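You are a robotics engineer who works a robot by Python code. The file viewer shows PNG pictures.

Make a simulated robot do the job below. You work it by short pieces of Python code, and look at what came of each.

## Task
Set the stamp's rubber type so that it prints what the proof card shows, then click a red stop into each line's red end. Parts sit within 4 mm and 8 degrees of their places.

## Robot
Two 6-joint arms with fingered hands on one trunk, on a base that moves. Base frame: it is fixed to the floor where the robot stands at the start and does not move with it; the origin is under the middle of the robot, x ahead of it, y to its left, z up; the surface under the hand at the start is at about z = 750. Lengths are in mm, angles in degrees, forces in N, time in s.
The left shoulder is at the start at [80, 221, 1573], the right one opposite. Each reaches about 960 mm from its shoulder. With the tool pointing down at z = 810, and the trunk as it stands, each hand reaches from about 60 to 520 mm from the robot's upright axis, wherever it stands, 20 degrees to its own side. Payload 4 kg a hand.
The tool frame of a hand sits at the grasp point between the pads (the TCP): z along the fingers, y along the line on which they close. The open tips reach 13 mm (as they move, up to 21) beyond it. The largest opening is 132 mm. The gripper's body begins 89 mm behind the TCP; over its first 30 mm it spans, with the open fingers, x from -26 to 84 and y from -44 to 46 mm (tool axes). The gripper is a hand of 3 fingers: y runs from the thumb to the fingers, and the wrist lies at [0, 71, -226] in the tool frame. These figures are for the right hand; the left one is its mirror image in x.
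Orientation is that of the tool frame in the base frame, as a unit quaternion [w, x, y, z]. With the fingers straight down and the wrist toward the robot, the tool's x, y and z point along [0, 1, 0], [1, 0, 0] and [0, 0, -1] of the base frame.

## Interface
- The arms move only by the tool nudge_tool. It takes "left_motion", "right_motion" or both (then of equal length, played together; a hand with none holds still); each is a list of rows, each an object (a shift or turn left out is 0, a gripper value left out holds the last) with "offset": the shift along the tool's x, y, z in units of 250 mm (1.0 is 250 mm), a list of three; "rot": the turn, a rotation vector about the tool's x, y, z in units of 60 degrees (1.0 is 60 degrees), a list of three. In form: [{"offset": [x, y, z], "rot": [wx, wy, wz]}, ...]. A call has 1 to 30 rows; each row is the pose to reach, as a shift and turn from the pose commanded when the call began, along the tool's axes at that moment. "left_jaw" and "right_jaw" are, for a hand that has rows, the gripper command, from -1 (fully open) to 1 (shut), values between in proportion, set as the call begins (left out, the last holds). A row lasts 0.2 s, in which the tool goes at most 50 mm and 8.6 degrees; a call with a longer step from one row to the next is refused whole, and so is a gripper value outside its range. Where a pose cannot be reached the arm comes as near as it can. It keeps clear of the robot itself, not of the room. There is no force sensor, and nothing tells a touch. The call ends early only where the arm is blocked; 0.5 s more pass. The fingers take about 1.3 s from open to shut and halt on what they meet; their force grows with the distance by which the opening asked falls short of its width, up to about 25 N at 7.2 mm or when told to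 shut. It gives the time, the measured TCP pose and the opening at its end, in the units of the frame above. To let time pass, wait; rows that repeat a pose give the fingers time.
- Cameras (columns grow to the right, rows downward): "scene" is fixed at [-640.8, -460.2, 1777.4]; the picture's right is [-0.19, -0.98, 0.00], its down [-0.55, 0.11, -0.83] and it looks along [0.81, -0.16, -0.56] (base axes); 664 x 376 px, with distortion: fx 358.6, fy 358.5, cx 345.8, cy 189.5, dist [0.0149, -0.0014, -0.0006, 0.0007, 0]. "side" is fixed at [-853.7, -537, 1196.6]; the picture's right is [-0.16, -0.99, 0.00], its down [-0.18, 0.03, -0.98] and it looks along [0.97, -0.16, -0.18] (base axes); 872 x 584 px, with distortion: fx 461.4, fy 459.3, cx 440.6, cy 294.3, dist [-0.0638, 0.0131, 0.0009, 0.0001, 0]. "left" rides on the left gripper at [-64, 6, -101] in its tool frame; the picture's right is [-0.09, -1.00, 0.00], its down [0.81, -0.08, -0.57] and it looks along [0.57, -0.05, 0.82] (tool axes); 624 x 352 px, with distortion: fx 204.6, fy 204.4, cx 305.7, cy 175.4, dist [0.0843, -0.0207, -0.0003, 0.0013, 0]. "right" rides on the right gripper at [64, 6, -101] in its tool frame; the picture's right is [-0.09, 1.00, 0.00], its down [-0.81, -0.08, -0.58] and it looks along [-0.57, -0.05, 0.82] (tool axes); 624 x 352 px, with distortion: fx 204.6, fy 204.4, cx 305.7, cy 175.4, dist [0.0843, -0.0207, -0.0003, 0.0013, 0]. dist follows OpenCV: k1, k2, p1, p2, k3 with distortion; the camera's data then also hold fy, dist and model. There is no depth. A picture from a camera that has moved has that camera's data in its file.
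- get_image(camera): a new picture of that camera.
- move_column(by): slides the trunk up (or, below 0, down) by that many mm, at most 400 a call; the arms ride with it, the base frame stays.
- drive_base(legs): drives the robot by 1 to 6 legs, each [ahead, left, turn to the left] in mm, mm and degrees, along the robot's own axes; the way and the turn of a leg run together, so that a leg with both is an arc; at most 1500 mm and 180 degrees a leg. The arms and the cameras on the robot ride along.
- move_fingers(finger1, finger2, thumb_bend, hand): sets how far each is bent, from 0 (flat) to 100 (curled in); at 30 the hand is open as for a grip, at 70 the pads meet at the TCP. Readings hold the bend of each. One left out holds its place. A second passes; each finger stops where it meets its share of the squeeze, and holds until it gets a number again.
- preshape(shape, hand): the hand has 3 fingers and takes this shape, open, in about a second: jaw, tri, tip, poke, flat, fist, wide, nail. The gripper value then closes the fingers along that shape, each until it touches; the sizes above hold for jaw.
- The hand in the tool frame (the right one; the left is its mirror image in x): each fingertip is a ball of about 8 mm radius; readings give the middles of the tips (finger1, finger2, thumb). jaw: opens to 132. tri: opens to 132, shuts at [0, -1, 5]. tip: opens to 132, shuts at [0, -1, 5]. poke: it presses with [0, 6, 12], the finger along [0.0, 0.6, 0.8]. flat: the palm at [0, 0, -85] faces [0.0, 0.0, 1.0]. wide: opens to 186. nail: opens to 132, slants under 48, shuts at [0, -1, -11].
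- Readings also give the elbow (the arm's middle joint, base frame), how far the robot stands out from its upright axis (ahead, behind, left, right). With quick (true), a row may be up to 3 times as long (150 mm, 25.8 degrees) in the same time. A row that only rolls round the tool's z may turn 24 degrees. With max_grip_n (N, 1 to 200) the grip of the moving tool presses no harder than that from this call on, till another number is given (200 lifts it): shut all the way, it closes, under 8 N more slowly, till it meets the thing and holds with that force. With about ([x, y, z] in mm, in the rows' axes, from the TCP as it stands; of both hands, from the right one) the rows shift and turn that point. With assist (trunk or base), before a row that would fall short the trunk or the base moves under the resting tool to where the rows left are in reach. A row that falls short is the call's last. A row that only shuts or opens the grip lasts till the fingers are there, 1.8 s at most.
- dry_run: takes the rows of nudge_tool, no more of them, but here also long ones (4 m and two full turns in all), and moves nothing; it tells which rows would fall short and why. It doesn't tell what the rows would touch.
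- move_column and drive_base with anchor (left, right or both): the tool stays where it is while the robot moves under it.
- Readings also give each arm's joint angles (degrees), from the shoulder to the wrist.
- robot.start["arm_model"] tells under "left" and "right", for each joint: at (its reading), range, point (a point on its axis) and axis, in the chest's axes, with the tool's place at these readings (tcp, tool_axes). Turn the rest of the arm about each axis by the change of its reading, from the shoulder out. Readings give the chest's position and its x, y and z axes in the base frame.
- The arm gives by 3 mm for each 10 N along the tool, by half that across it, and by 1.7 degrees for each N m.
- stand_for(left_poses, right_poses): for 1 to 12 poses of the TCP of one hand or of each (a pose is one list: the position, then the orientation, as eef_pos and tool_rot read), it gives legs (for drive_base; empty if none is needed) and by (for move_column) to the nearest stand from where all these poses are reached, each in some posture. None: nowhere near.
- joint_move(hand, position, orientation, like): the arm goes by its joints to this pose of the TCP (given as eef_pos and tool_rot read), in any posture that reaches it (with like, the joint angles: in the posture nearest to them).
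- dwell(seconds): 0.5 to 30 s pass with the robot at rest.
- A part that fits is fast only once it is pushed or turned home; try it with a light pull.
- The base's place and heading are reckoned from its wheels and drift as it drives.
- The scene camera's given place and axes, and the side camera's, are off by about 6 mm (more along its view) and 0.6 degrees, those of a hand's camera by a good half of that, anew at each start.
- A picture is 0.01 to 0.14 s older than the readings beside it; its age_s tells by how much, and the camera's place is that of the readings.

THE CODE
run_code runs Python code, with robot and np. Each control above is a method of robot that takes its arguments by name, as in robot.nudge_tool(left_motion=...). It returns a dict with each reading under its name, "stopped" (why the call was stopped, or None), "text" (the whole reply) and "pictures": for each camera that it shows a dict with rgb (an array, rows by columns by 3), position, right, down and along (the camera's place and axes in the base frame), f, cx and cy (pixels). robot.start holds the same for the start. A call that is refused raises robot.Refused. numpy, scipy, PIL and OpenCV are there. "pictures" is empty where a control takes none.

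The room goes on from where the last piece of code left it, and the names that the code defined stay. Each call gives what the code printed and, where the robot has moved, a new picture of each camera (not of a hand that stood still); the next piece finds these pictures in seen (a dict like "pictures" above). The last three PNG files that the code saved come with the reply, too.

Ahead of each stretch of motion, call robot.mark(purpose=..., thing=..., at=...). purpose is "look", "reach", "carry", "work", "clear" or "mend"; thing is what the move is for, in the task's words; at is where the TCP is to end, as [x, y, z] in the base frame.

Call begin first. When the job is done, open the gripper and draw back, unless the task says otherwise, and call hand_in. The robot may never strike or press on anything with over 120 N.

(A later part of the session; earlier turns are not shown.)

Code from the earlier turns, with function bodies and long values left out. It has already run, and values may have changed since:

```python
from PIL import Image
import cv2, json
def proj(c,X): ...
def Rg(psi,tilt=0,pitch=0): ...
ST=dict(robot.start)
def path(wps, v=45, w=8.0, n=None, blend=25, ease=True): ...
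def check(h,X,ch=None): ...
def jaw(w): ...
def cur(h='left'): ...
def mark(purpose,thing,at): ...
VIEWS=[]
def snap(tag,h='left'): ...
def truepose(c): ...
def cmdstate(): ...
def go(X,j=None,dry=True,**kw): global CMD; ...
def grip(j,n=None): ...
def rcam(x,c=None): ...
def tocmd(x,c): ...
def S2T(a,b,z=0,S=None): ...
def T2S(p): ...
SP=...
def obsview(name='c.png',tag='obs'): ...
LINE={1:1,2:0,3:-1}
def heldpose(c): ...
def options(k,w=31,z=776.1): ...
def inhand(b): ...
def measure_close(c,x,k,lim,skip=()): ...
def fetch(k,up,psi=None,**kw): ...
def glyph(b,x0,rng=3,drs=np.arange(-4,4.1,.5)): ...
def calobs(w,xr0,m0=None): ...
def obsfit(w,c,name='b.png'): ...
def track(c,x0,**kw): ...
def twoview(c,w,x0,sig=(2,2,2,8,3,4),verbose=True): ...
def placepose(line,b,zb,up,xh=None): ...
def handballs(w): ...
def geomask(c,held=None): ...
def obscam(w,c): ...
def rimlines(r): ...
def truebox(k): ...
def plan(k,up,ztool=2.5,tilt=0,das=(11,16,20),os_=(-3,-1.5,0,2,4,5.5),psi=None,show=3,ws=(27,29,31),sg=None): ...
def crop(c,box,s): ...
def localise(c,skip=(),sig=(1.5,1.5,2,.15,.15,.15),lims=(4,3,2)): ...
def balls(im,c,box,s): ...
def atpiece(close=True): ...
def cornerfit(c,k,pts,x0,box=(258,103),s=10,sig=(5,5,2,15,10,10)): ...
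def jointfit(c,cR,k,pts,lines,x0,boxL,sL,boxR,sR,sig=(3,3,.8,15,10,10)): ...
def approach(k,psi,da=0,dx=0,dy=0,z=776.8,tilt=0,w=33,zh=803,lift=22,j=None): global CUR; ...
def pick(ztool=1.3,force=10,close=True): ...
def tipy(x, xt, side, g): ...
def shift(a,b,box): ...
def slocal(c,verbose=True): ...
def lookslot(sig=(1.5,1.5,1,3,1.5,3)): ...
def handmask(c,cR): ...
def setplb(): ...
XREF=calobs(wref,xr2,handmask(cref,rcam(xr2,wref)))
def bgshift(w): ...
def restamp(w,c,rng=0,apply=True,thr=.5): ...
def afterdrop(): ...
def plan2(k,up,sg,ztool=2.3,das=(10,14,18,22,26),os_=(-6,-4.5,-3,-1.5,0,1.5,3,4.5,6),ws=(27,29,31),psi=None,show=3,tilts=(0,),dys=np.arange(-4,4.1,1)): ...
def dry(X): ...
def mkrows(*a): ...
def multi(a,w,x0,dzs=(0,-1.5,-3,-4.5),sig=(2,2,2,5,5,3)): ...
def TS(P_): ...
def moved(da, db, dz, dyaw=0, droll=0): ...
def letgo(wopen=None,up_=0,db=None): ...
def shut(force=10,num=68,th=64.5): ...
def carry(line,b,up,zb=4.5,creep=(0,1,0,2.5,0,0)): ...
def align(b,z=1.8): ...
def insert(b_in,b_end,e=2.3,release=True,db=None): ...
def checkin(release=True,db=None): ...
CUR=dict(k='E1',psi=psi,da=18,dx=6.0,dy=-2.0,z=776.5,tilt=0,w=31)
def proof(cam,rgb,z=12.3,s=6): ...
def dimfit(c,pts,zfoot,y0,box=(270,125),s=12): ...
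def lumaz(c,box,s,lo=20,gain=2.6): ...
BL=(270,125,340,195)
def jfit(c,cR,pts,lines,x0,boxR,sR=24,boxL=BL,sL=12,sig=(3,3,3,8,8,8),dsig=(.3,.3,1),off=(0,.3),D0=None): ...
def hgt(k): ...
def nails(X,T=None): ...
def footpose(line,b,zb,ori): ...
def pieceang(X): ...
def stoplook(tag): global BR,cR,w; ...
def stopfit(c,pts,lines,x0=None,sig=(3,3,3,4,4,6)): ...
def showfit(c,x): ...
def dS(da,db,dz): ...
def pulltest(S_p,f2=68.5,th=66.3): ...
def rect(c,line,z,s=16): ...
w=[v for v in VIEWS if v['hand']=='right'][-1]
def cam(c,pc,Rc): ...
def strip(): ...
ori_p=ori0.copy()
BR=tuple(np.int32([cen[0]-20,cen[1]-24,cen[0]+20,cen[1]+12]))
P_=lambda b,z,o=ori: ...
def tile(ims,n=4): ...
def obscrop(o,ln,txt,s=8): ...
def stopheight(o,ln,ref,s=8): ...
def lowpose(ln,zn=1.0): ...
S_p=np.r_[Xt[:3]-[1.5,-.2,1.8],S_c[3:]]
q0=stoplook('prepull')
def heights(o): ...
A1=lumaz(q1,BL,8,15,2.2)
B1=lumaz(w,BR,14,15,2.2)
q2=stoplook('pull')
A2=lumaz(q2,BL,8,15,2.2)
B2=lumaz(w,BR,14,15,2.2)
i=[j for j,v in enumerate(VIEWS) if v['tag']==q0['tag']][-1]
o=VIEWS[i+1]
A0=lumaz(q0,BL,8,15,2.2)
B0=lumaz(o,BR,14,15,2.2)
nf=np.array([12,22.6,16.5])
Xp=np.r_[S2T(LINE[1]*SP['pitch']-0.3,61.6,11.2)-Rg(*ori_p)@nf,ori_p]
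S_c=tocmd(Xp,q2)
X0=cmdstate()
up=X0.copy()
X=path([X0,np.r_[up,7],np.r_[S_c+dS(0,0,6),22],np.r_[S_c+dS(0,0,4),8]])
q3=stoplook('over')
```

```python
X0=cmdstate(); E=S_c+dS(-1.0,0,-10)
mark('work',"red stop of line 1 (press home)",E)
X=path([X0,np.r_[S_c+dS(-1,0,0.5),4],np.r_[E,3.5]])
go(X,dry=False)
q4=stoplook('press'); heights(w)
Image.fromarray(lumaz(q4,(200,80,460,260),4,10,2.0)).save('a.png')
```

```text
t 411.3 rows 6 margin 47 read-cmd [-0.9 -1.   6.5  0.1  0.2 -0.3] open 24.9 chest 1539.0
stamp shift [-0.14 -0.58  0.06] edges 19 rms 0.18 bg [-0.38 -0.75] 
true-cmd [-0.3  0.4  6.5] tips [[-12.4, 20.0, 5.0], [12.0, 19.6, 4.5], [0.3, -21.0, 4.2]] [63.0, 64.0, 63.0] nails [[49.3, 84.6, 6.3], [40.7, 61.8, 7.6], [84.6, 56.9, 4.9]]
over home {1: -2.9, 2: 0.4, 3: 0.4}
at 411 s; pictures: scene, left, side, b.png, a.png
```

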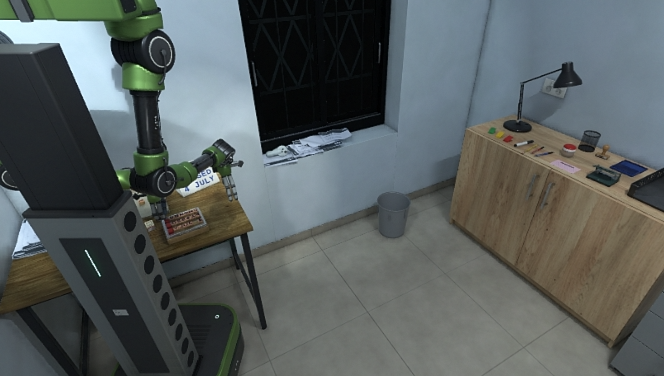

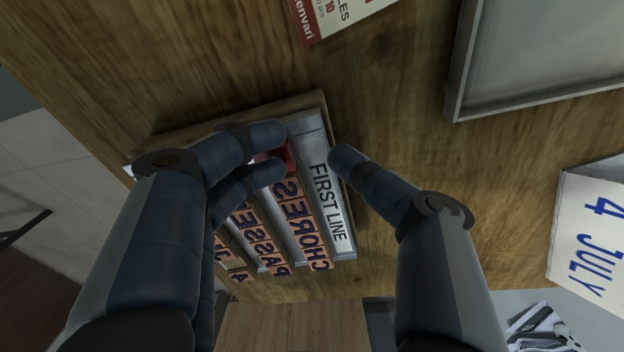

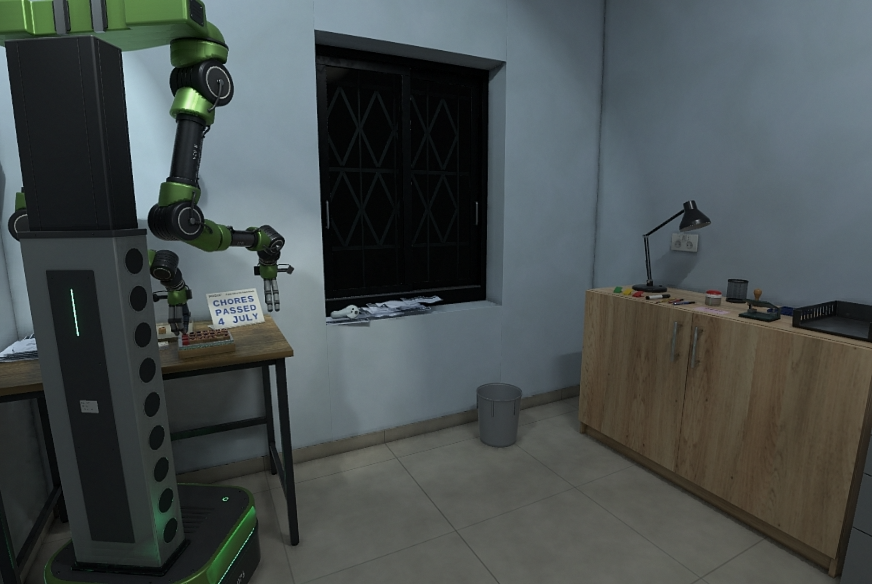

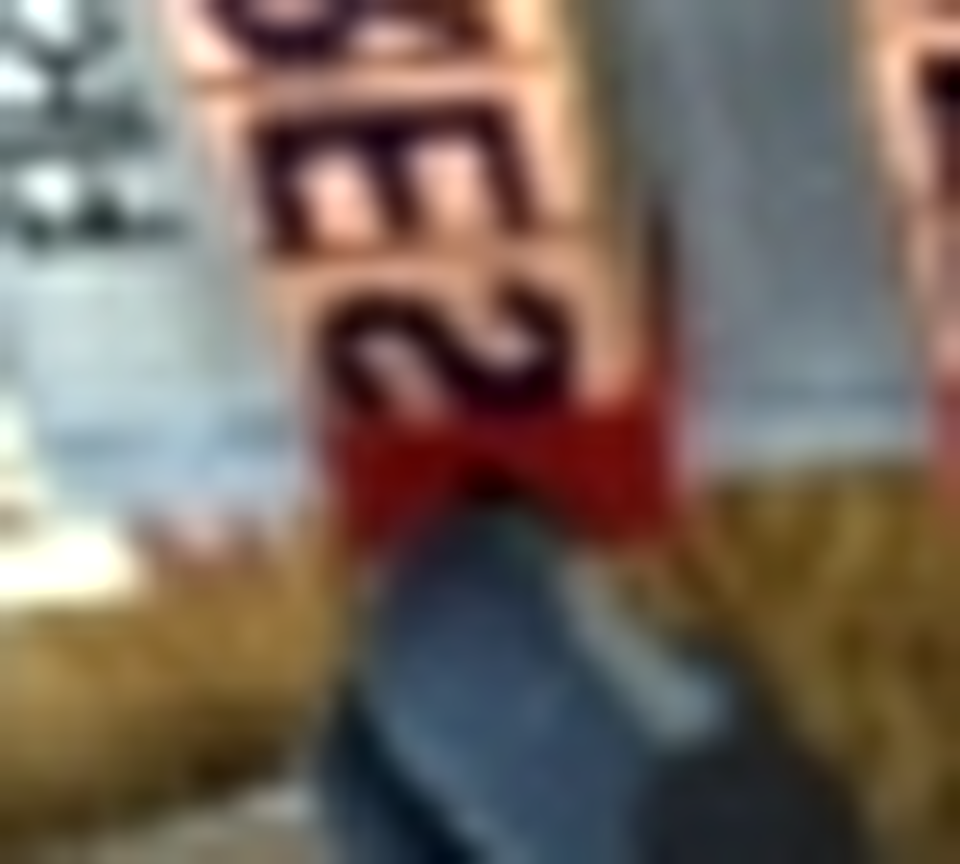

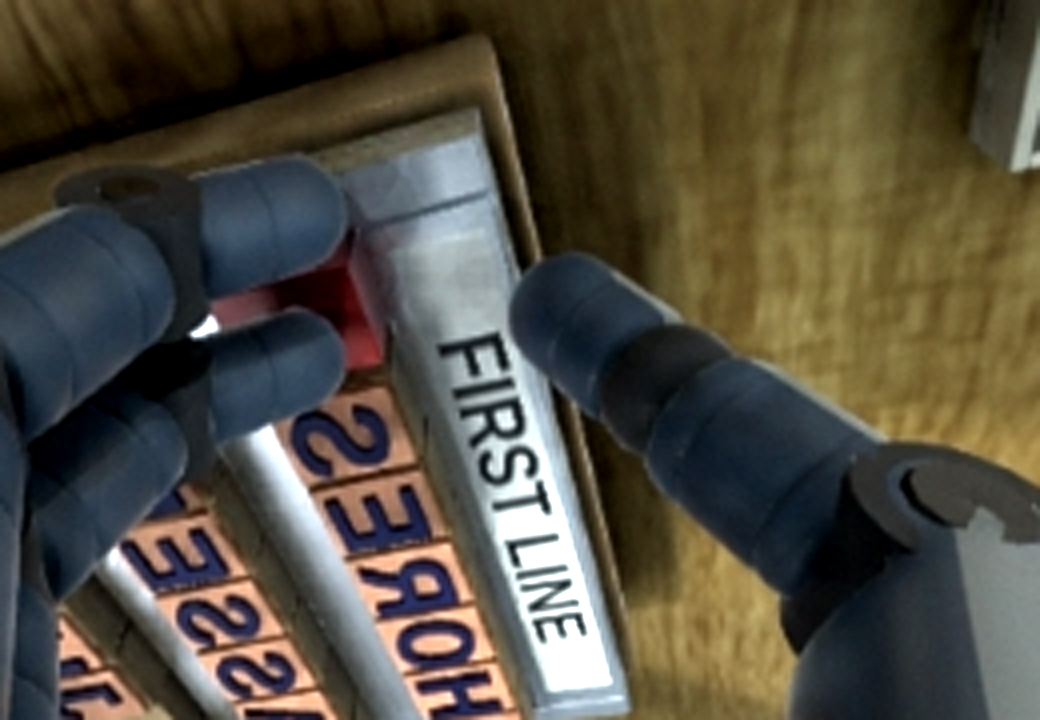

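```python
X0=cmdstate()
S_p=lowpose(1); S_p[:3]-=[1.5,-.2,1.6]
top=S_p+dS(0,0,13); up=X0.copy(); up[2]=top[2]
mark('reach',"red stop of line 1",top)
X=path([X0,np.r_[up,6],np.r_[top,12]])
for x in X: print(T2S(x[:3]).round(1),nails(x+np.r_[1.5,-.2,1.6,0,0,0],[[-12,20.,5],[12,20.,5],[0,-21,4]])[0].tolist())
go(X,dry=False)
q5=stoplook('after'); heights(w)
Image.fromarray(lumaz(q5,(200,80,460,260),4,10,2.0)).save('a.png')
```

```text
[64.5 65.6 18.4] [[51.0, 83.6, 3.8], [42.2, 61.3, 4.6], [86.5, 56.6, 2.8]]
[64.4 65.6 23. ] [[50.9, 83.6, 8.4], [42.1, 61.3, 9.1], [86.5, 56.6, 7.4]]
[62.8 65.7 27.3] [[49.3, 83.7, 12.7], [40.5, 61.4, 13.4], [84.9, 56.7, 11.7]]
[56.  66.3 29. ] [[42.6, 84.3, 14.4], [33.7, 62.0, 15.2], [78.1, 57.3, 13.5]]
[47.2 67.1 29.2] [[33.8, 85.1, 14.6], [25.0, 62.8, 15.3], [69.3, 58.1, 13.7]]
[42.4 67.5 29.2] [[28.9, 85.5, 14.6], [20.1, 63.2, 15.3], [64.5, 58.5, 13.7]]
t 413.2 rows 6 margin 41 read-cmd [ 0.9  0.3  1.1 -0.1  0.1  0. ] open 23.9 chest 1538.3
stamp shift [-0.   -0.08 -0.05] edges 20 rms 0.12 bg [ 0.   -0.38] 
true-cmd [2.5 0.4 1.3] tips [[-12.4, 20.0, 5.0], [11.6, 20.3, 4.3], [0.3, -21.0, 4.2]] [63.0, 63.0, 63.0] nails [[30.0, 86.4, 14.3], [21.0, 64.2, 15.7], [65.3, 58.7, 13.2]]
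over home {1: 0.1, 2: 0.2, 3: 0.0}
at 413 s; pictures: scene, left, side, b.png, a.png
```

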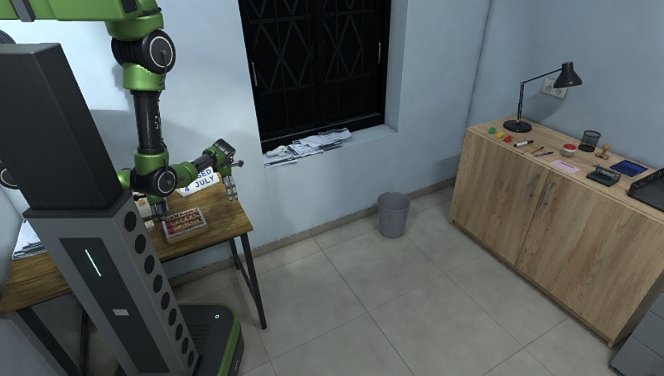

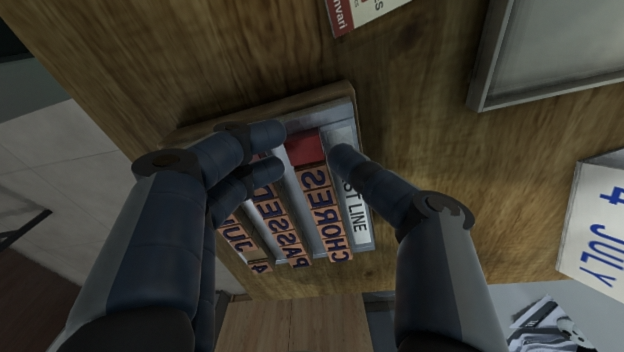

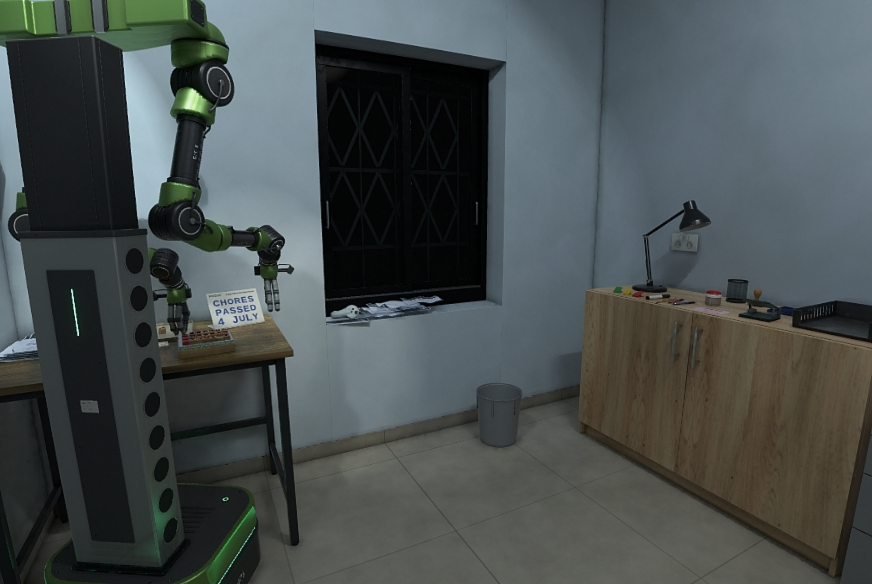

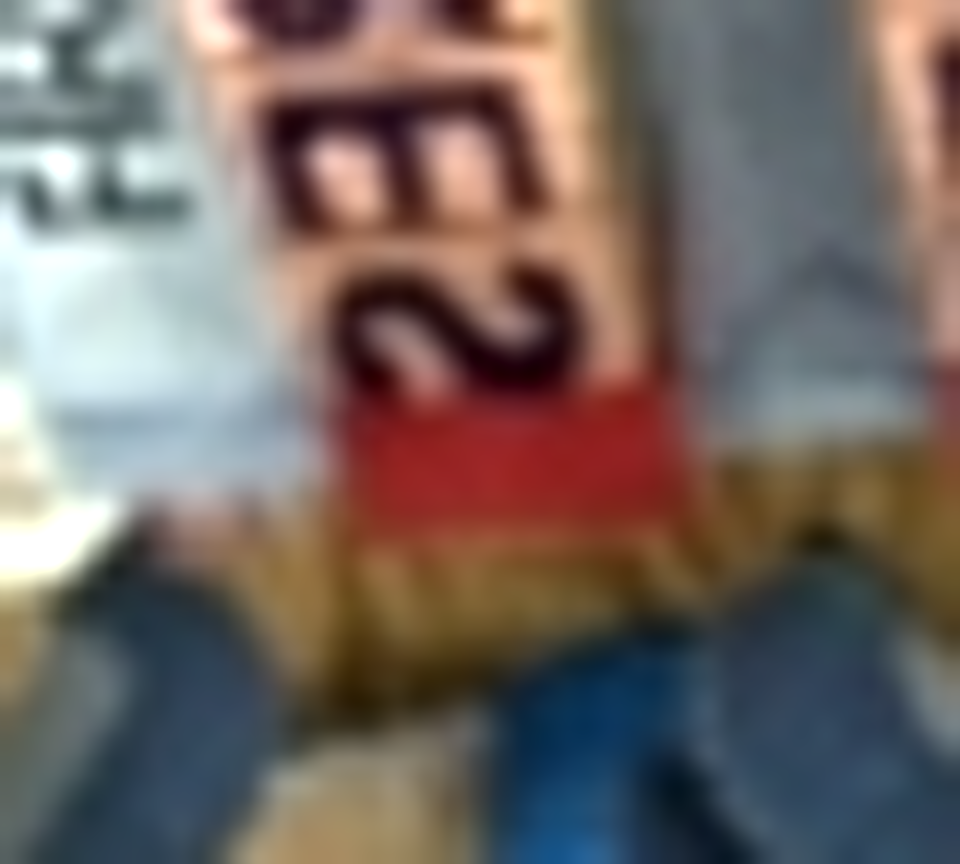

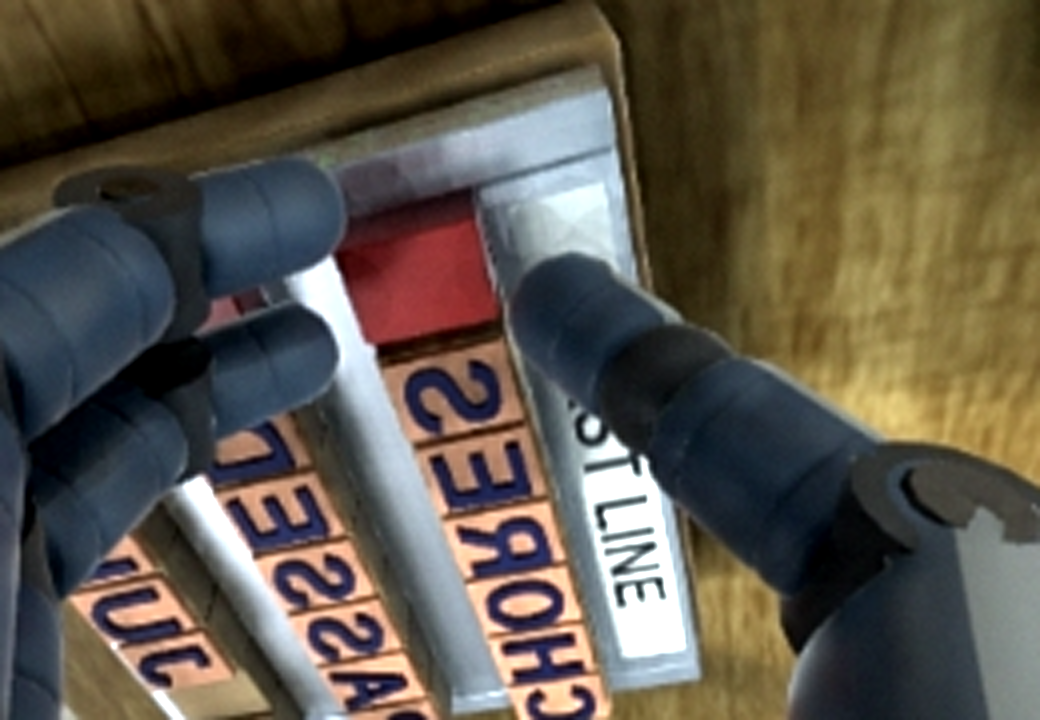

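```python
X0=cmdstate(); S_p=X0+dS(0,-0.6,-12)
mark('reach',"red stop of line 1",S_p)
go(path([X0,np.r_[S_p,4.5]]),dry=False)
q0=stoplook('prepull'); heights(w)
```

```text
t 414.4 rows 4 margin 41 read-cmd [ 0.8 -0.6  0.9  0.2 -0.2 -0.1] open 24.0 chest 1538.3
stamp shift [-0.06 -0.26 -0.05] edges 19 rms 0.14 bg [ 0.   -0.25] 
true-cmd [2.1 0.3 0.9] tips [[-12.4, 20.0, 5.0], [11.6, 20.3, 4.3], [0.3, -21.0, 4.2]] [63.0, 63.0, 63.0] nails [[29.7, 85.7, 1.9], [20.6, 63.5, 3.3], [65.0, 58.1, 0.8]]
over home {1: -0.0, 2: 0.1, 3: 0.2}
at 414 s; pictures: scene, left, side, a.png, b.png
```

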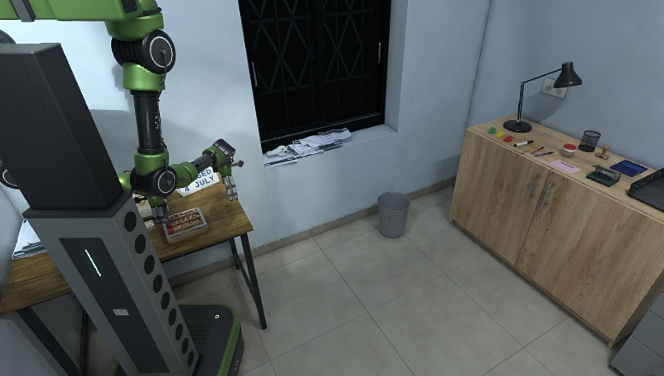

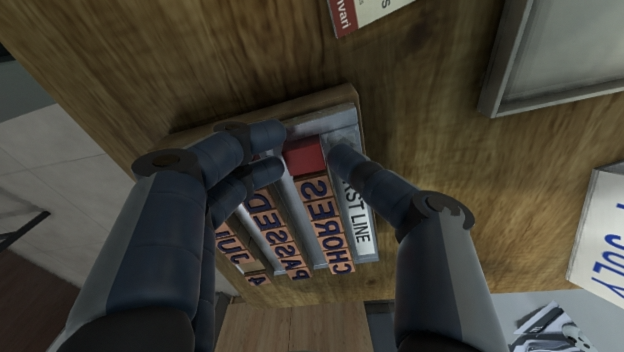

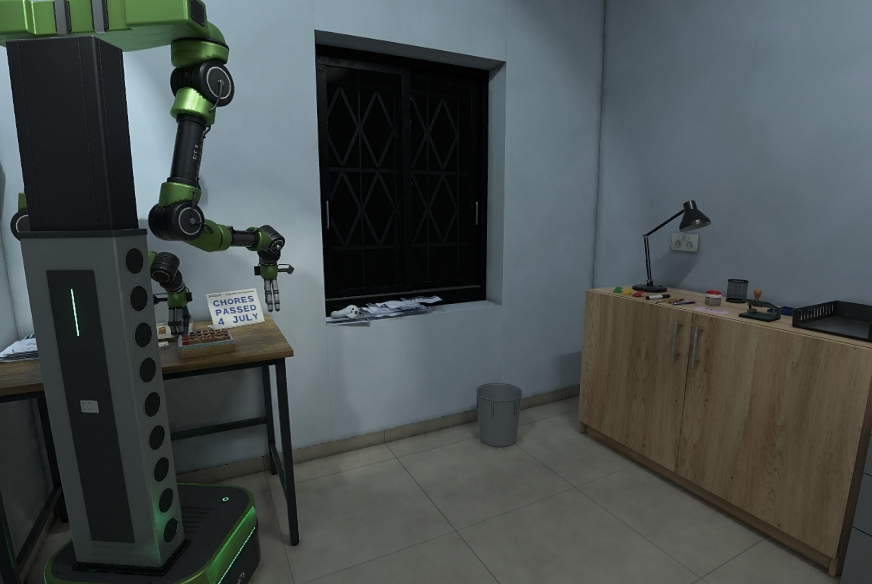

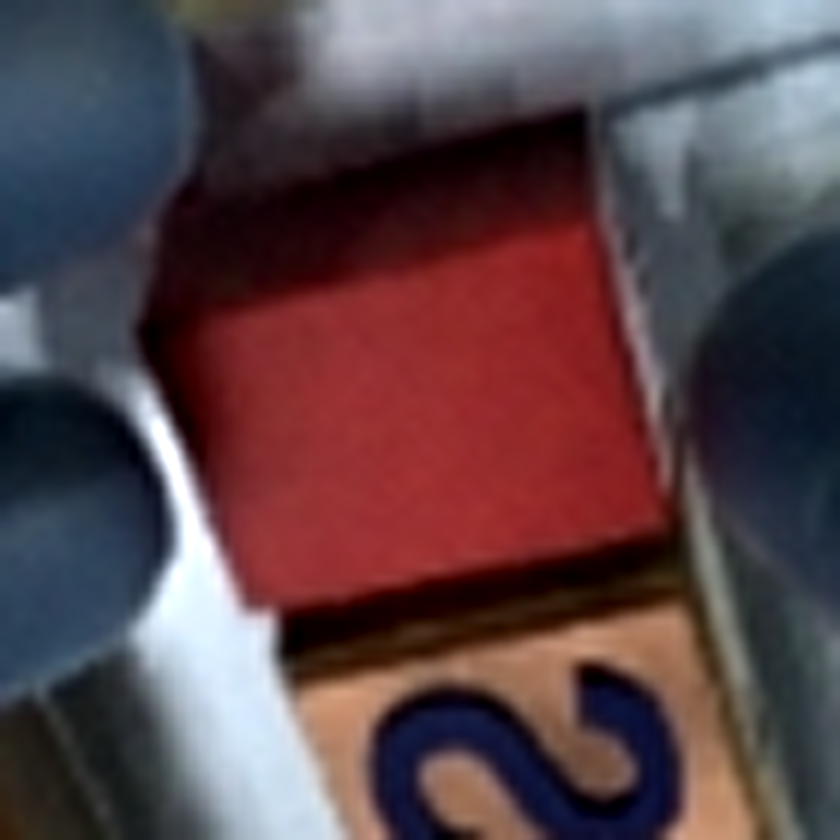

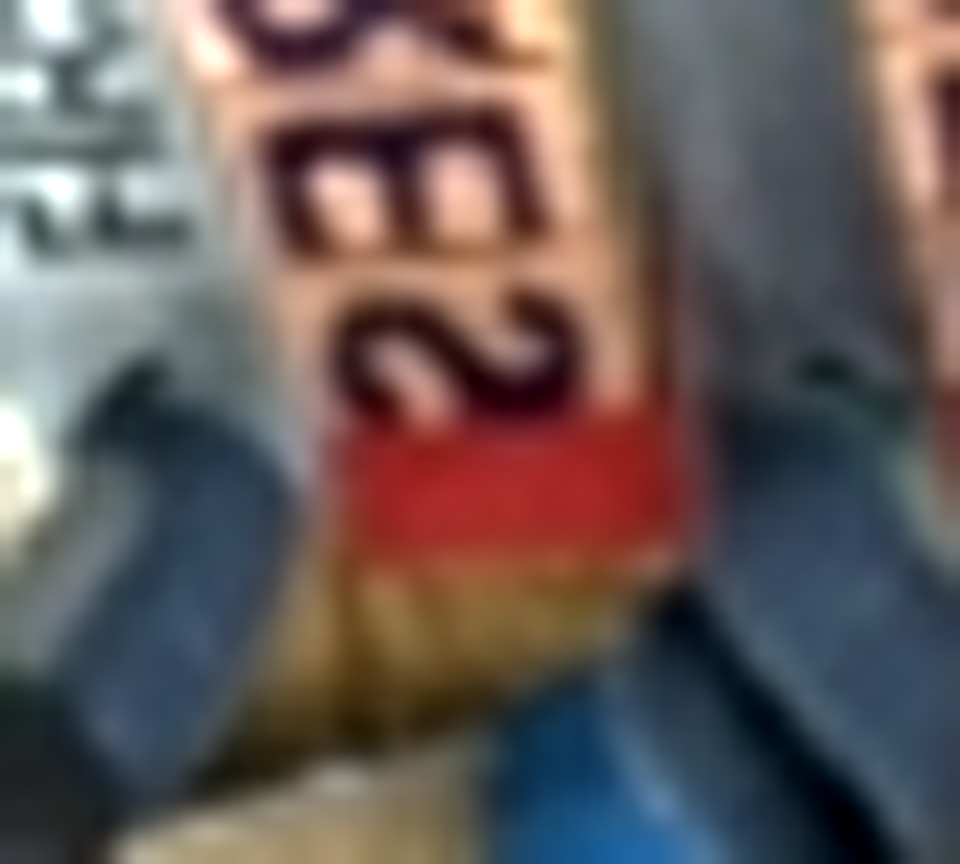

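```python
A0=lumaz(q0,BL,8,15,2.2); B0=lumaz(w,BR,14,15,2.2)
mark('work',"red stop of line 1 (light pull)",S_p+dS(0,0,2.8))
grip(1,2)
q1=stoplook('pinch'); A1=lumaz(q1,BL,8,15,2.2); B1=lumaz(w,BR,14,15,2.2)
go(np.array([S_p+dS(0,0,1.5),S_p+dS(0,0,2.8)]),dry=False)
q2=stoplook('pull'); A2=lumaz(q2,BL,8,15,2.2); B2=lumaz(w,BR,14,15,2.2); heights(w)
Image.fromarray(np.hstack([A0,A1,A2])).save('a.png'); Image.fromarray(np.hstack([B0,B1,B2])).save('b.png')
```

```text
t 415.4 open 15.0 [[-11.6, 7.9, 6.2], [12.5, 19.7, 6.4], [0.2, -18.0, 3.5]] [70.0, 63.0, 64.0]
stamp shift [-0.03 -0.24 -0.04] edges 19 rms 0.14 bg [ 0.   -0.25] 
true-cmd [2.2 0.2 0.9] tips [[-11.6, 7.9, 6.2], [12.5, 19.7, 6.4], [0.2, -18.0, 3.5]] [70.0, 63.0, 64.0] nails [[40.7, 80.4, 0.7], [20.8, 62.3, 1.2], [62.3, 59.2, 1.5]]
t 416.2 rows 2 margin 41 read-cmd [ 0.6 -0.5  0.9  0.2 -0.1 -0.1] open 13.0 chest 1538.3
stamp shift [-0.02 -0.04 -0.03] edges 20 rms 0.14 bg [ 0.   -0.38] 
true-cmd [ 1.8 -0.   1. ] tips [[-12.6, 6.4, 5.7], [12.3, 15.4, 4.9], [-0.3, -16.7, 4.0]] [71.0, 65.0, 65.0] nails [[42.0, 80.6, 4.0], [24.5, 60.8, 5.6], [60.9, 59.9, 3.8]]
over home {1: -0.5, 2: 0.0, 3: 0.1}
at 416 s; pictures: scene, left, side, a.png, b.png
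```

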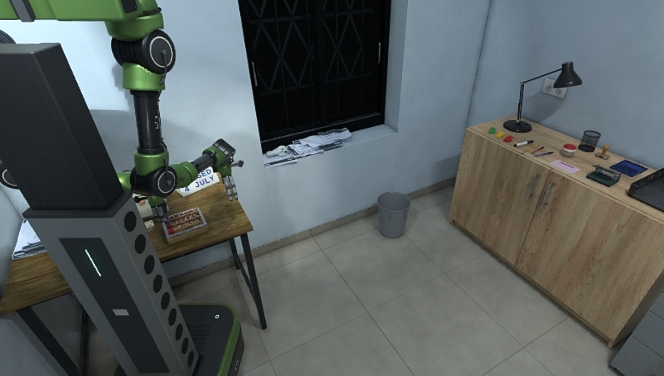

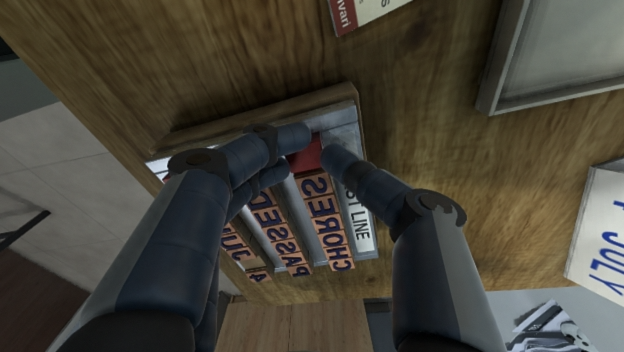

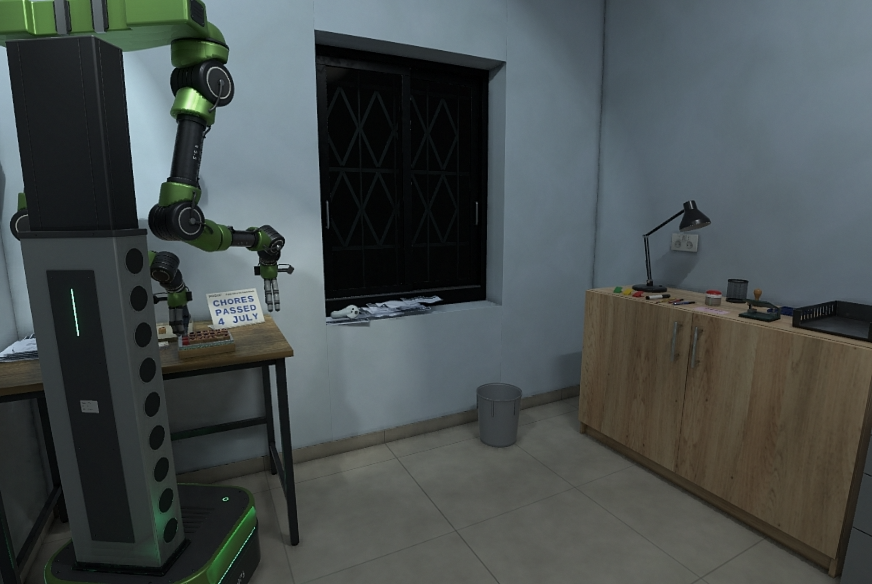

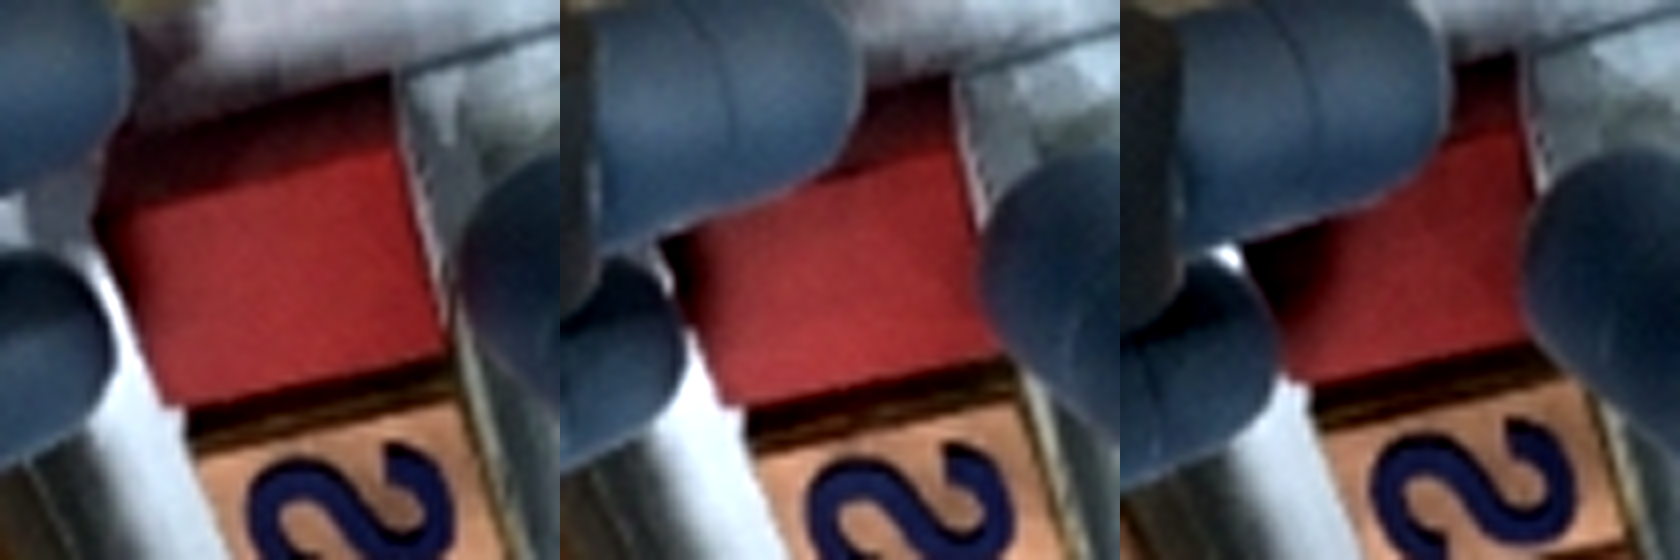

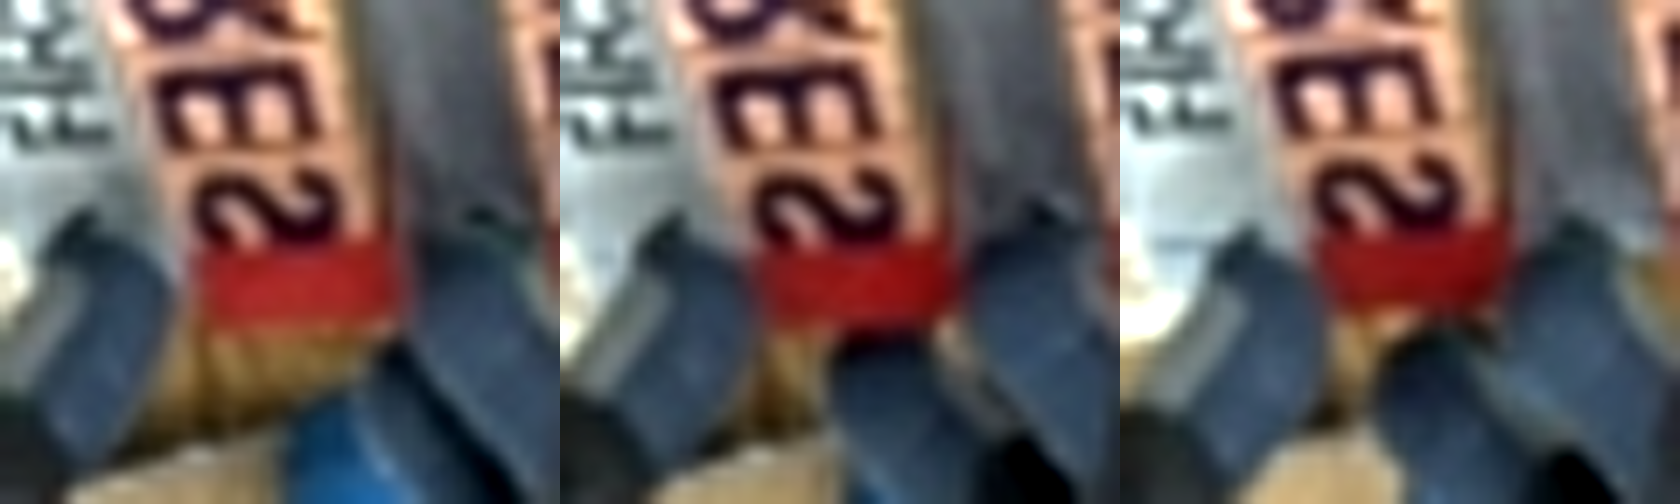

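```python
X0=cmdstate(); A=X0+dS(0,0,24); E=X0.copy(); E[:3]+=[-30,35,120]
X1=path([X0,np.r_[A,9]]); X2=path([A,np.r_[E,35]])
print(check('left',X1)[0].min(),check('left',X2)[0].min())
mark('clear',"stamp",E)
go(X1,j=jaw(24.5),dry=False,max_grip_n=10)
go(X2,j=-1,dry=True,max_grip_n=200)
fin=snap('final'); w=obsview(); heights(w)
Image.fromarray(lumaz(fin,(220,40,440,220),6,10,1.6)).save('a.png')
```

```text
41.09839657679842 27.92787779938979
t 417.4 rows 4 margin 41 read-cmd [ 0.8 -0.3  1.4  0.2 -0.1 -0.1] open 24.3 chest 1538.3
t 419.1 rows 5 margin 28 read-cmd [-0.2  0.7  0.1  0.  -0.1  0. ] open 131.6 chest 1538.3
over home {1: 0.4, 2: 0.7, 3: 0.2}
at 419 s; pictures: scene, left, side, c.png, a.png
```

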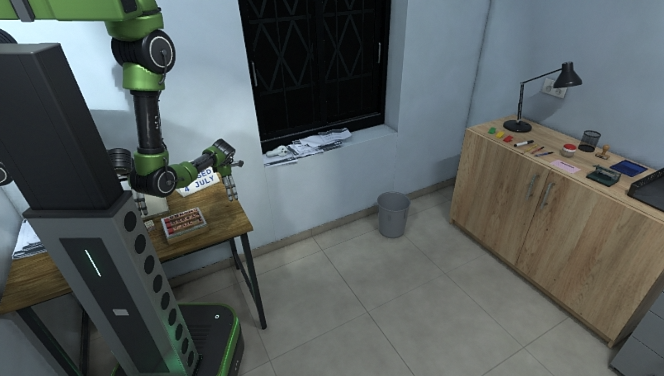

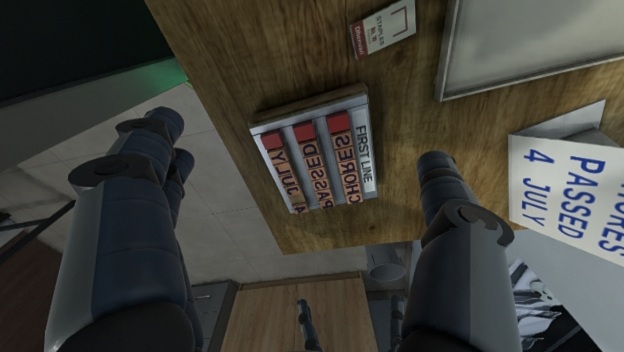

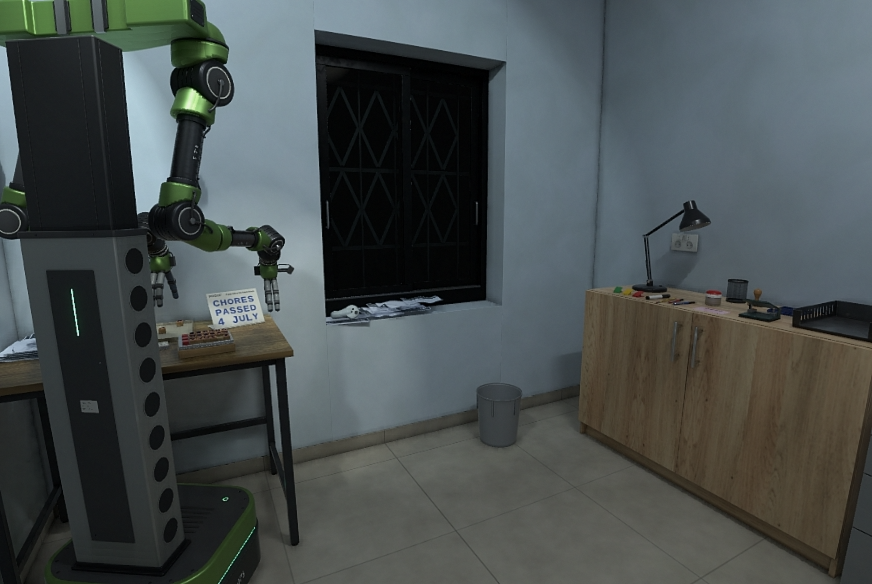

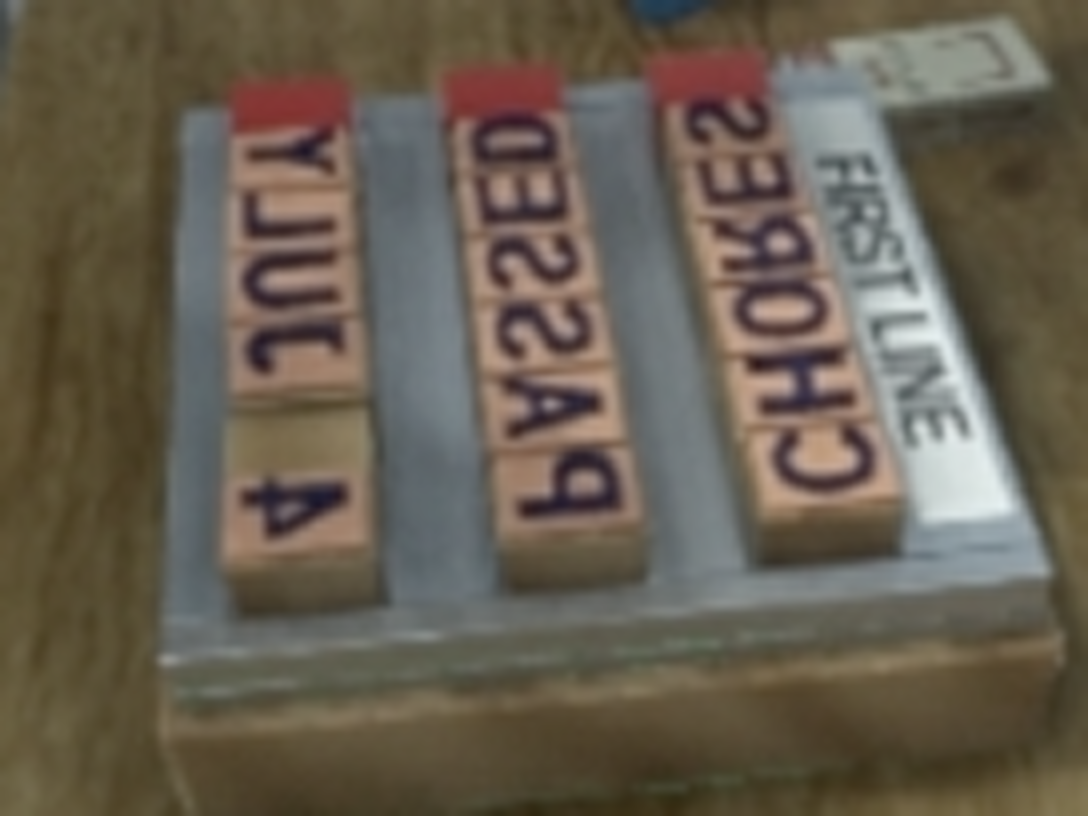

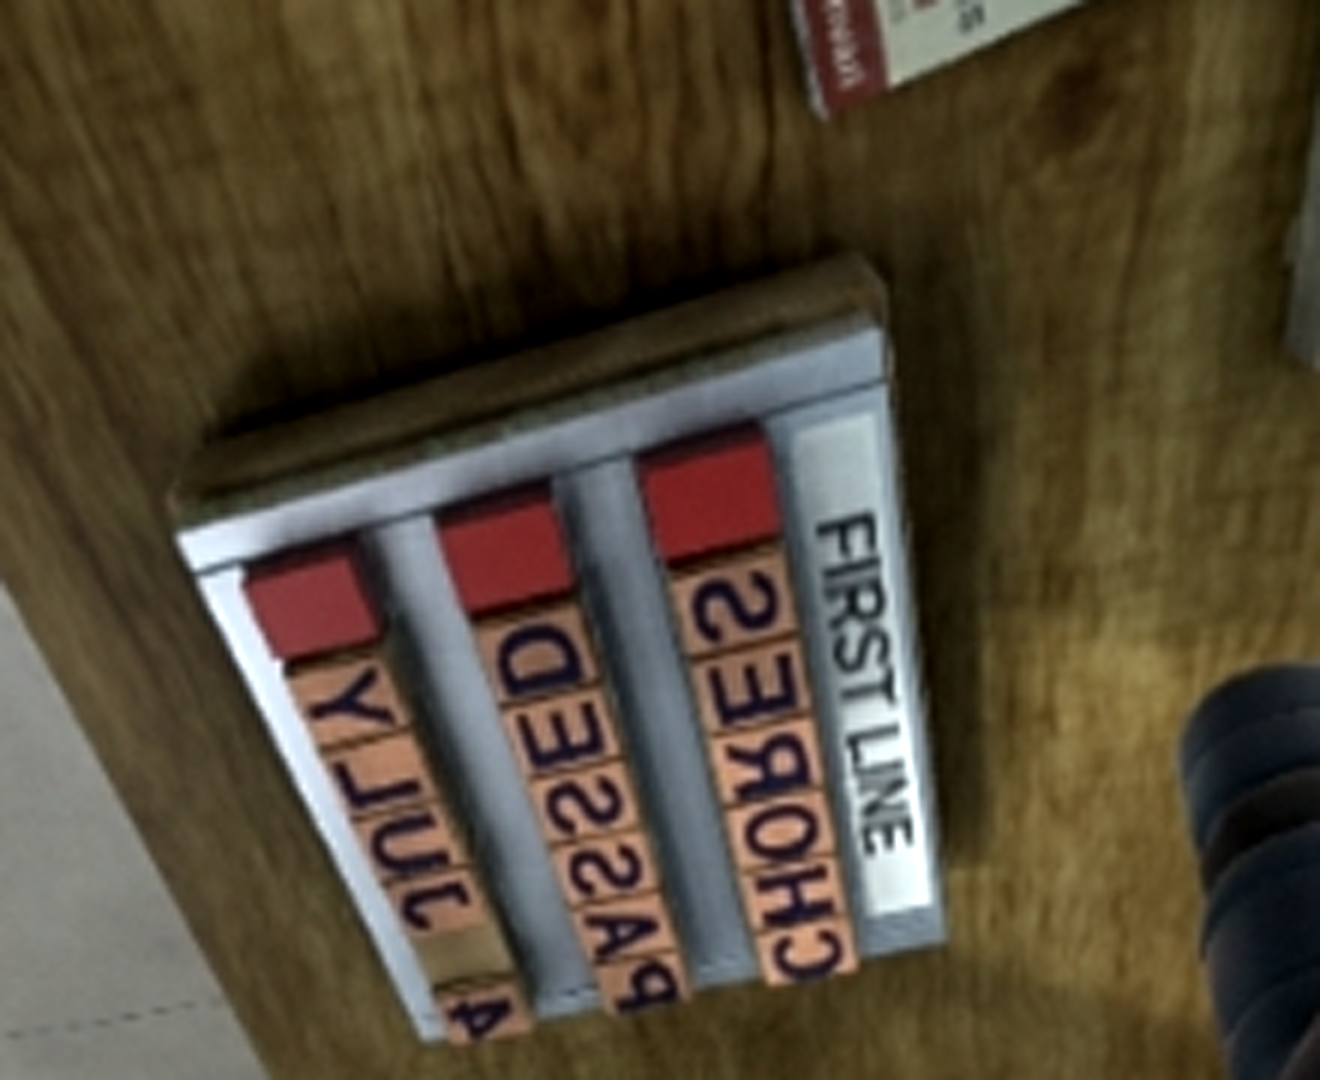

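```python
obs=[]
for i in range(4):
    o=snap('obsfin','right'); obs.append(o); heights(o); print(bgshift(o))
def tagobs(t):
    i=[j for j,v in enumerate(VIEWS) if v['tag']==t][-1]; return VIEWS[i+1]
refs=[('over(1 proud)',tagobs('overr3')),('after',tagobs('afterr3')),('final',obs[0]),('final2',obs[2])]
# align each on the type faces (ECC) and show the stop region
base=np.asarray(refs[1][1]['rgb']).astype(np.float32)
cm=rcam(XREF,refs[1][1])
P=np.array([proj(cm,S2T(a,b,13.2)) for a,b in ((-56,-60),(56,-60),(56,48),(-56,48))])
mask=np.zeros(base.shape[:2],np.uint8); cv2.fillConvexPoly(mask,np.int32(P),255)
g=lambda im: cv2.cvtColor(np.asarray(im).astype(np.float32),cv2.COLOR_RGB2GRAY)
cen=proj(cm,S2T(0,61,10)); s=14; rows=[]
for n,o in refs:
    Wm=np.eye(2,3,dtype=np.float32)
    cc,Wm=cv2.findTransformECC(g(base),g(o['rgb']),Wm,cv2.MOTION_TRANSLATION,(3,100,1e-6),mask,1)
    gx,gy=np.meshgrid(cen[0]+Wm[0,2]+np.arange(-42,42,1/s),cen[1]+Wm[1,2]+np.arange(-11,9,1/s))
    im=np.uint8(np.clip((cv2.remap(np.asarray(o['rgb']).astype(np.float32),gx.astype(np.float32),gy.astype(np.float32),cv2.INTER_CUBIC)-10)*2.0,0,255))
    q=[(proj(cm,S2T(a_,70.6,9.8))-cen+[42,11])*s for a_ in (-60,60)]
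    cv2.line(im,tuple(np.int32(q[0])),tuple(np.int32(q[1])),(0,255,0),1); cv2.putText(im,n,(3,14),0,.6,(255,255,0)); rows.append(im); print(n,round(cc,3),Wm[:,2])
Image.fromarray(np.vstack(rows)).save('c.png')
```

```text
over home {1: 0.5, 2: 0.6, 3: 0.2}
[ 0.   -0.38]
over home {1: 0.4, 2: 0.7, 3: 0.2}
[ 0.   -0.38]
over home {1: 0.4, 2: 0.7, 3: 0.2}
[ 0.   -0.38]
over home {1: 0.5, 2: 0.6, 3: 0.1}
[ 0.   -0.38]
over(1 proud) 0.991 [0.05 0.09]
after 1.0 [-0. -0.]
final 0.989 [0.04 0.01]
final2 0.989 [0.03 0.01]
at 419 s; pictures: c.png
```

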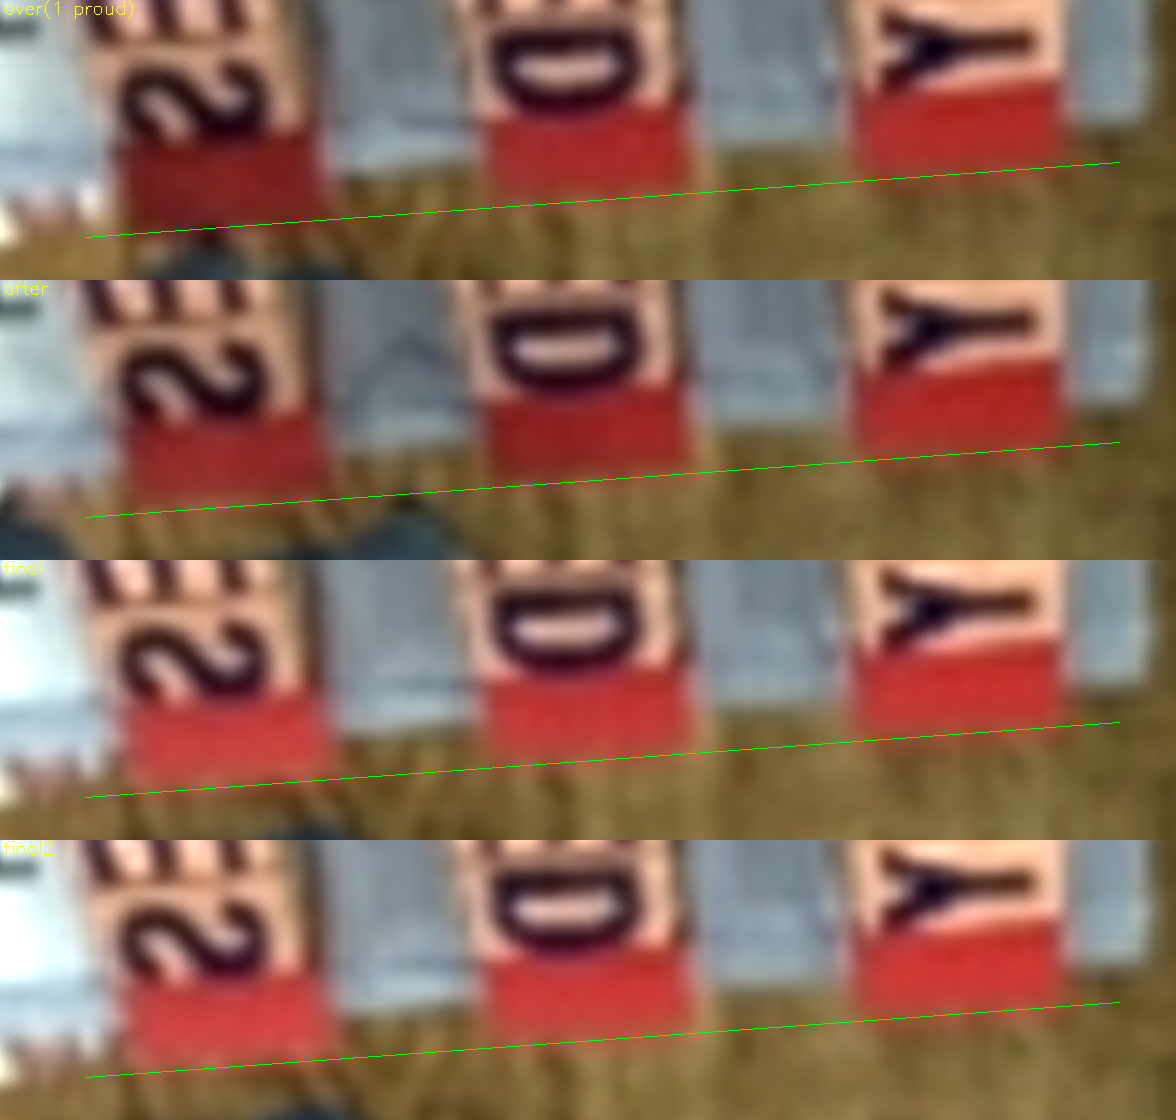

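```python
def edge(o,ln,gam):
    Wm=np.eye(2,3,dtype=np.float32)
    cc,Wm=cv2.findTransformECC(g(base),g(o['rgb']),Wm,cv2.MOTION_TRANSLATION,(3,100,1e-6),mask,1)
    im=(np.asarray(o['rgb']).astype(np.float32)/255)**gam
    out=[]
    for da in ((-8,-6,5,7) if ln==1 else (-7,-4,-1,2,5,7)):
        c0=proj(cm,S2T(LINE[ln]*SP['pitch']+da,70.6,9.8))+Wm[:,2]
        ys=np.arange(-3,3.01,.1); I=cv2.remap(im,np.full((len(ys),1),c0[0],np.float32),(c0[1]+ys).astype(np.float32)[:,None],cv2.INTER_LINEAR)[:,0]
        r=I[:8].mean(0); b=I[-8:].mean(0); d=r-b
        # component of colour that is insensitive to the brightness of the background
        dn=d-b*(d@b)/(b@b); al=((I-b)@dn)/(d@dn)
        out.append((np.clip(al,-.1,1.1).sum()*.1-3.05)/.58)
    return np.median(out)
for gam in (1,2.2):
    print('gamma',gam)
    for n,o in refs+[('prepull',tagobs('prepullr3'))]:
        print(f'{n:14s}',[round(float(edge(o,ln,gam)),2) for ln in (1,2,3)])
```

```text
gamma 1
over(1 proud)  [0.89, -0.25, -0.03]
after          [-0.24, -0.27, -0.09]
final          [-0.07, -0.11, -0.05]
final2         [-0.24, -0.04, 0.02]
prepull        [-0.08, -0.23, 0.01]
gamma 2.2
over(1 proud)  [0.73, -0.09, -0.15]
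after          [-0.2, -0.15, -0.15]
final          [-0.33, -0.06, -0.17]
final2         [-0.46, -0.05, -0.15]
prepull        [-0.03, -0.06, -0.04]
at 419 s; pictures: none, as the robot has not moved
```

```python
o=obs[-1]; cmo=rcam(XREF,o); sh=bgshift(o); cmo['cx']+=sh[0]; cmo['cy']+=sh[1]
P1=proof(cmo,o['rgb'],s=5)
sd=robot.get_image(camera='side')['pictures']['side']['rgb']
card=cv2.resize(np.asarray(sd)[280:340,195:275],(1000,750),interpolation=cv2.INTER_CUBIC)
Image.fromarray(np.hstack([P1[:750],card])).save('a.png')
print(ST['left_grip_width'],ST.get('right_grip_width'),cur().round(0))
```

```text
131.6 131.9 [ 673. -120.  930. -199.    2.   -0.]
at 419 s; pictures: a.png
```

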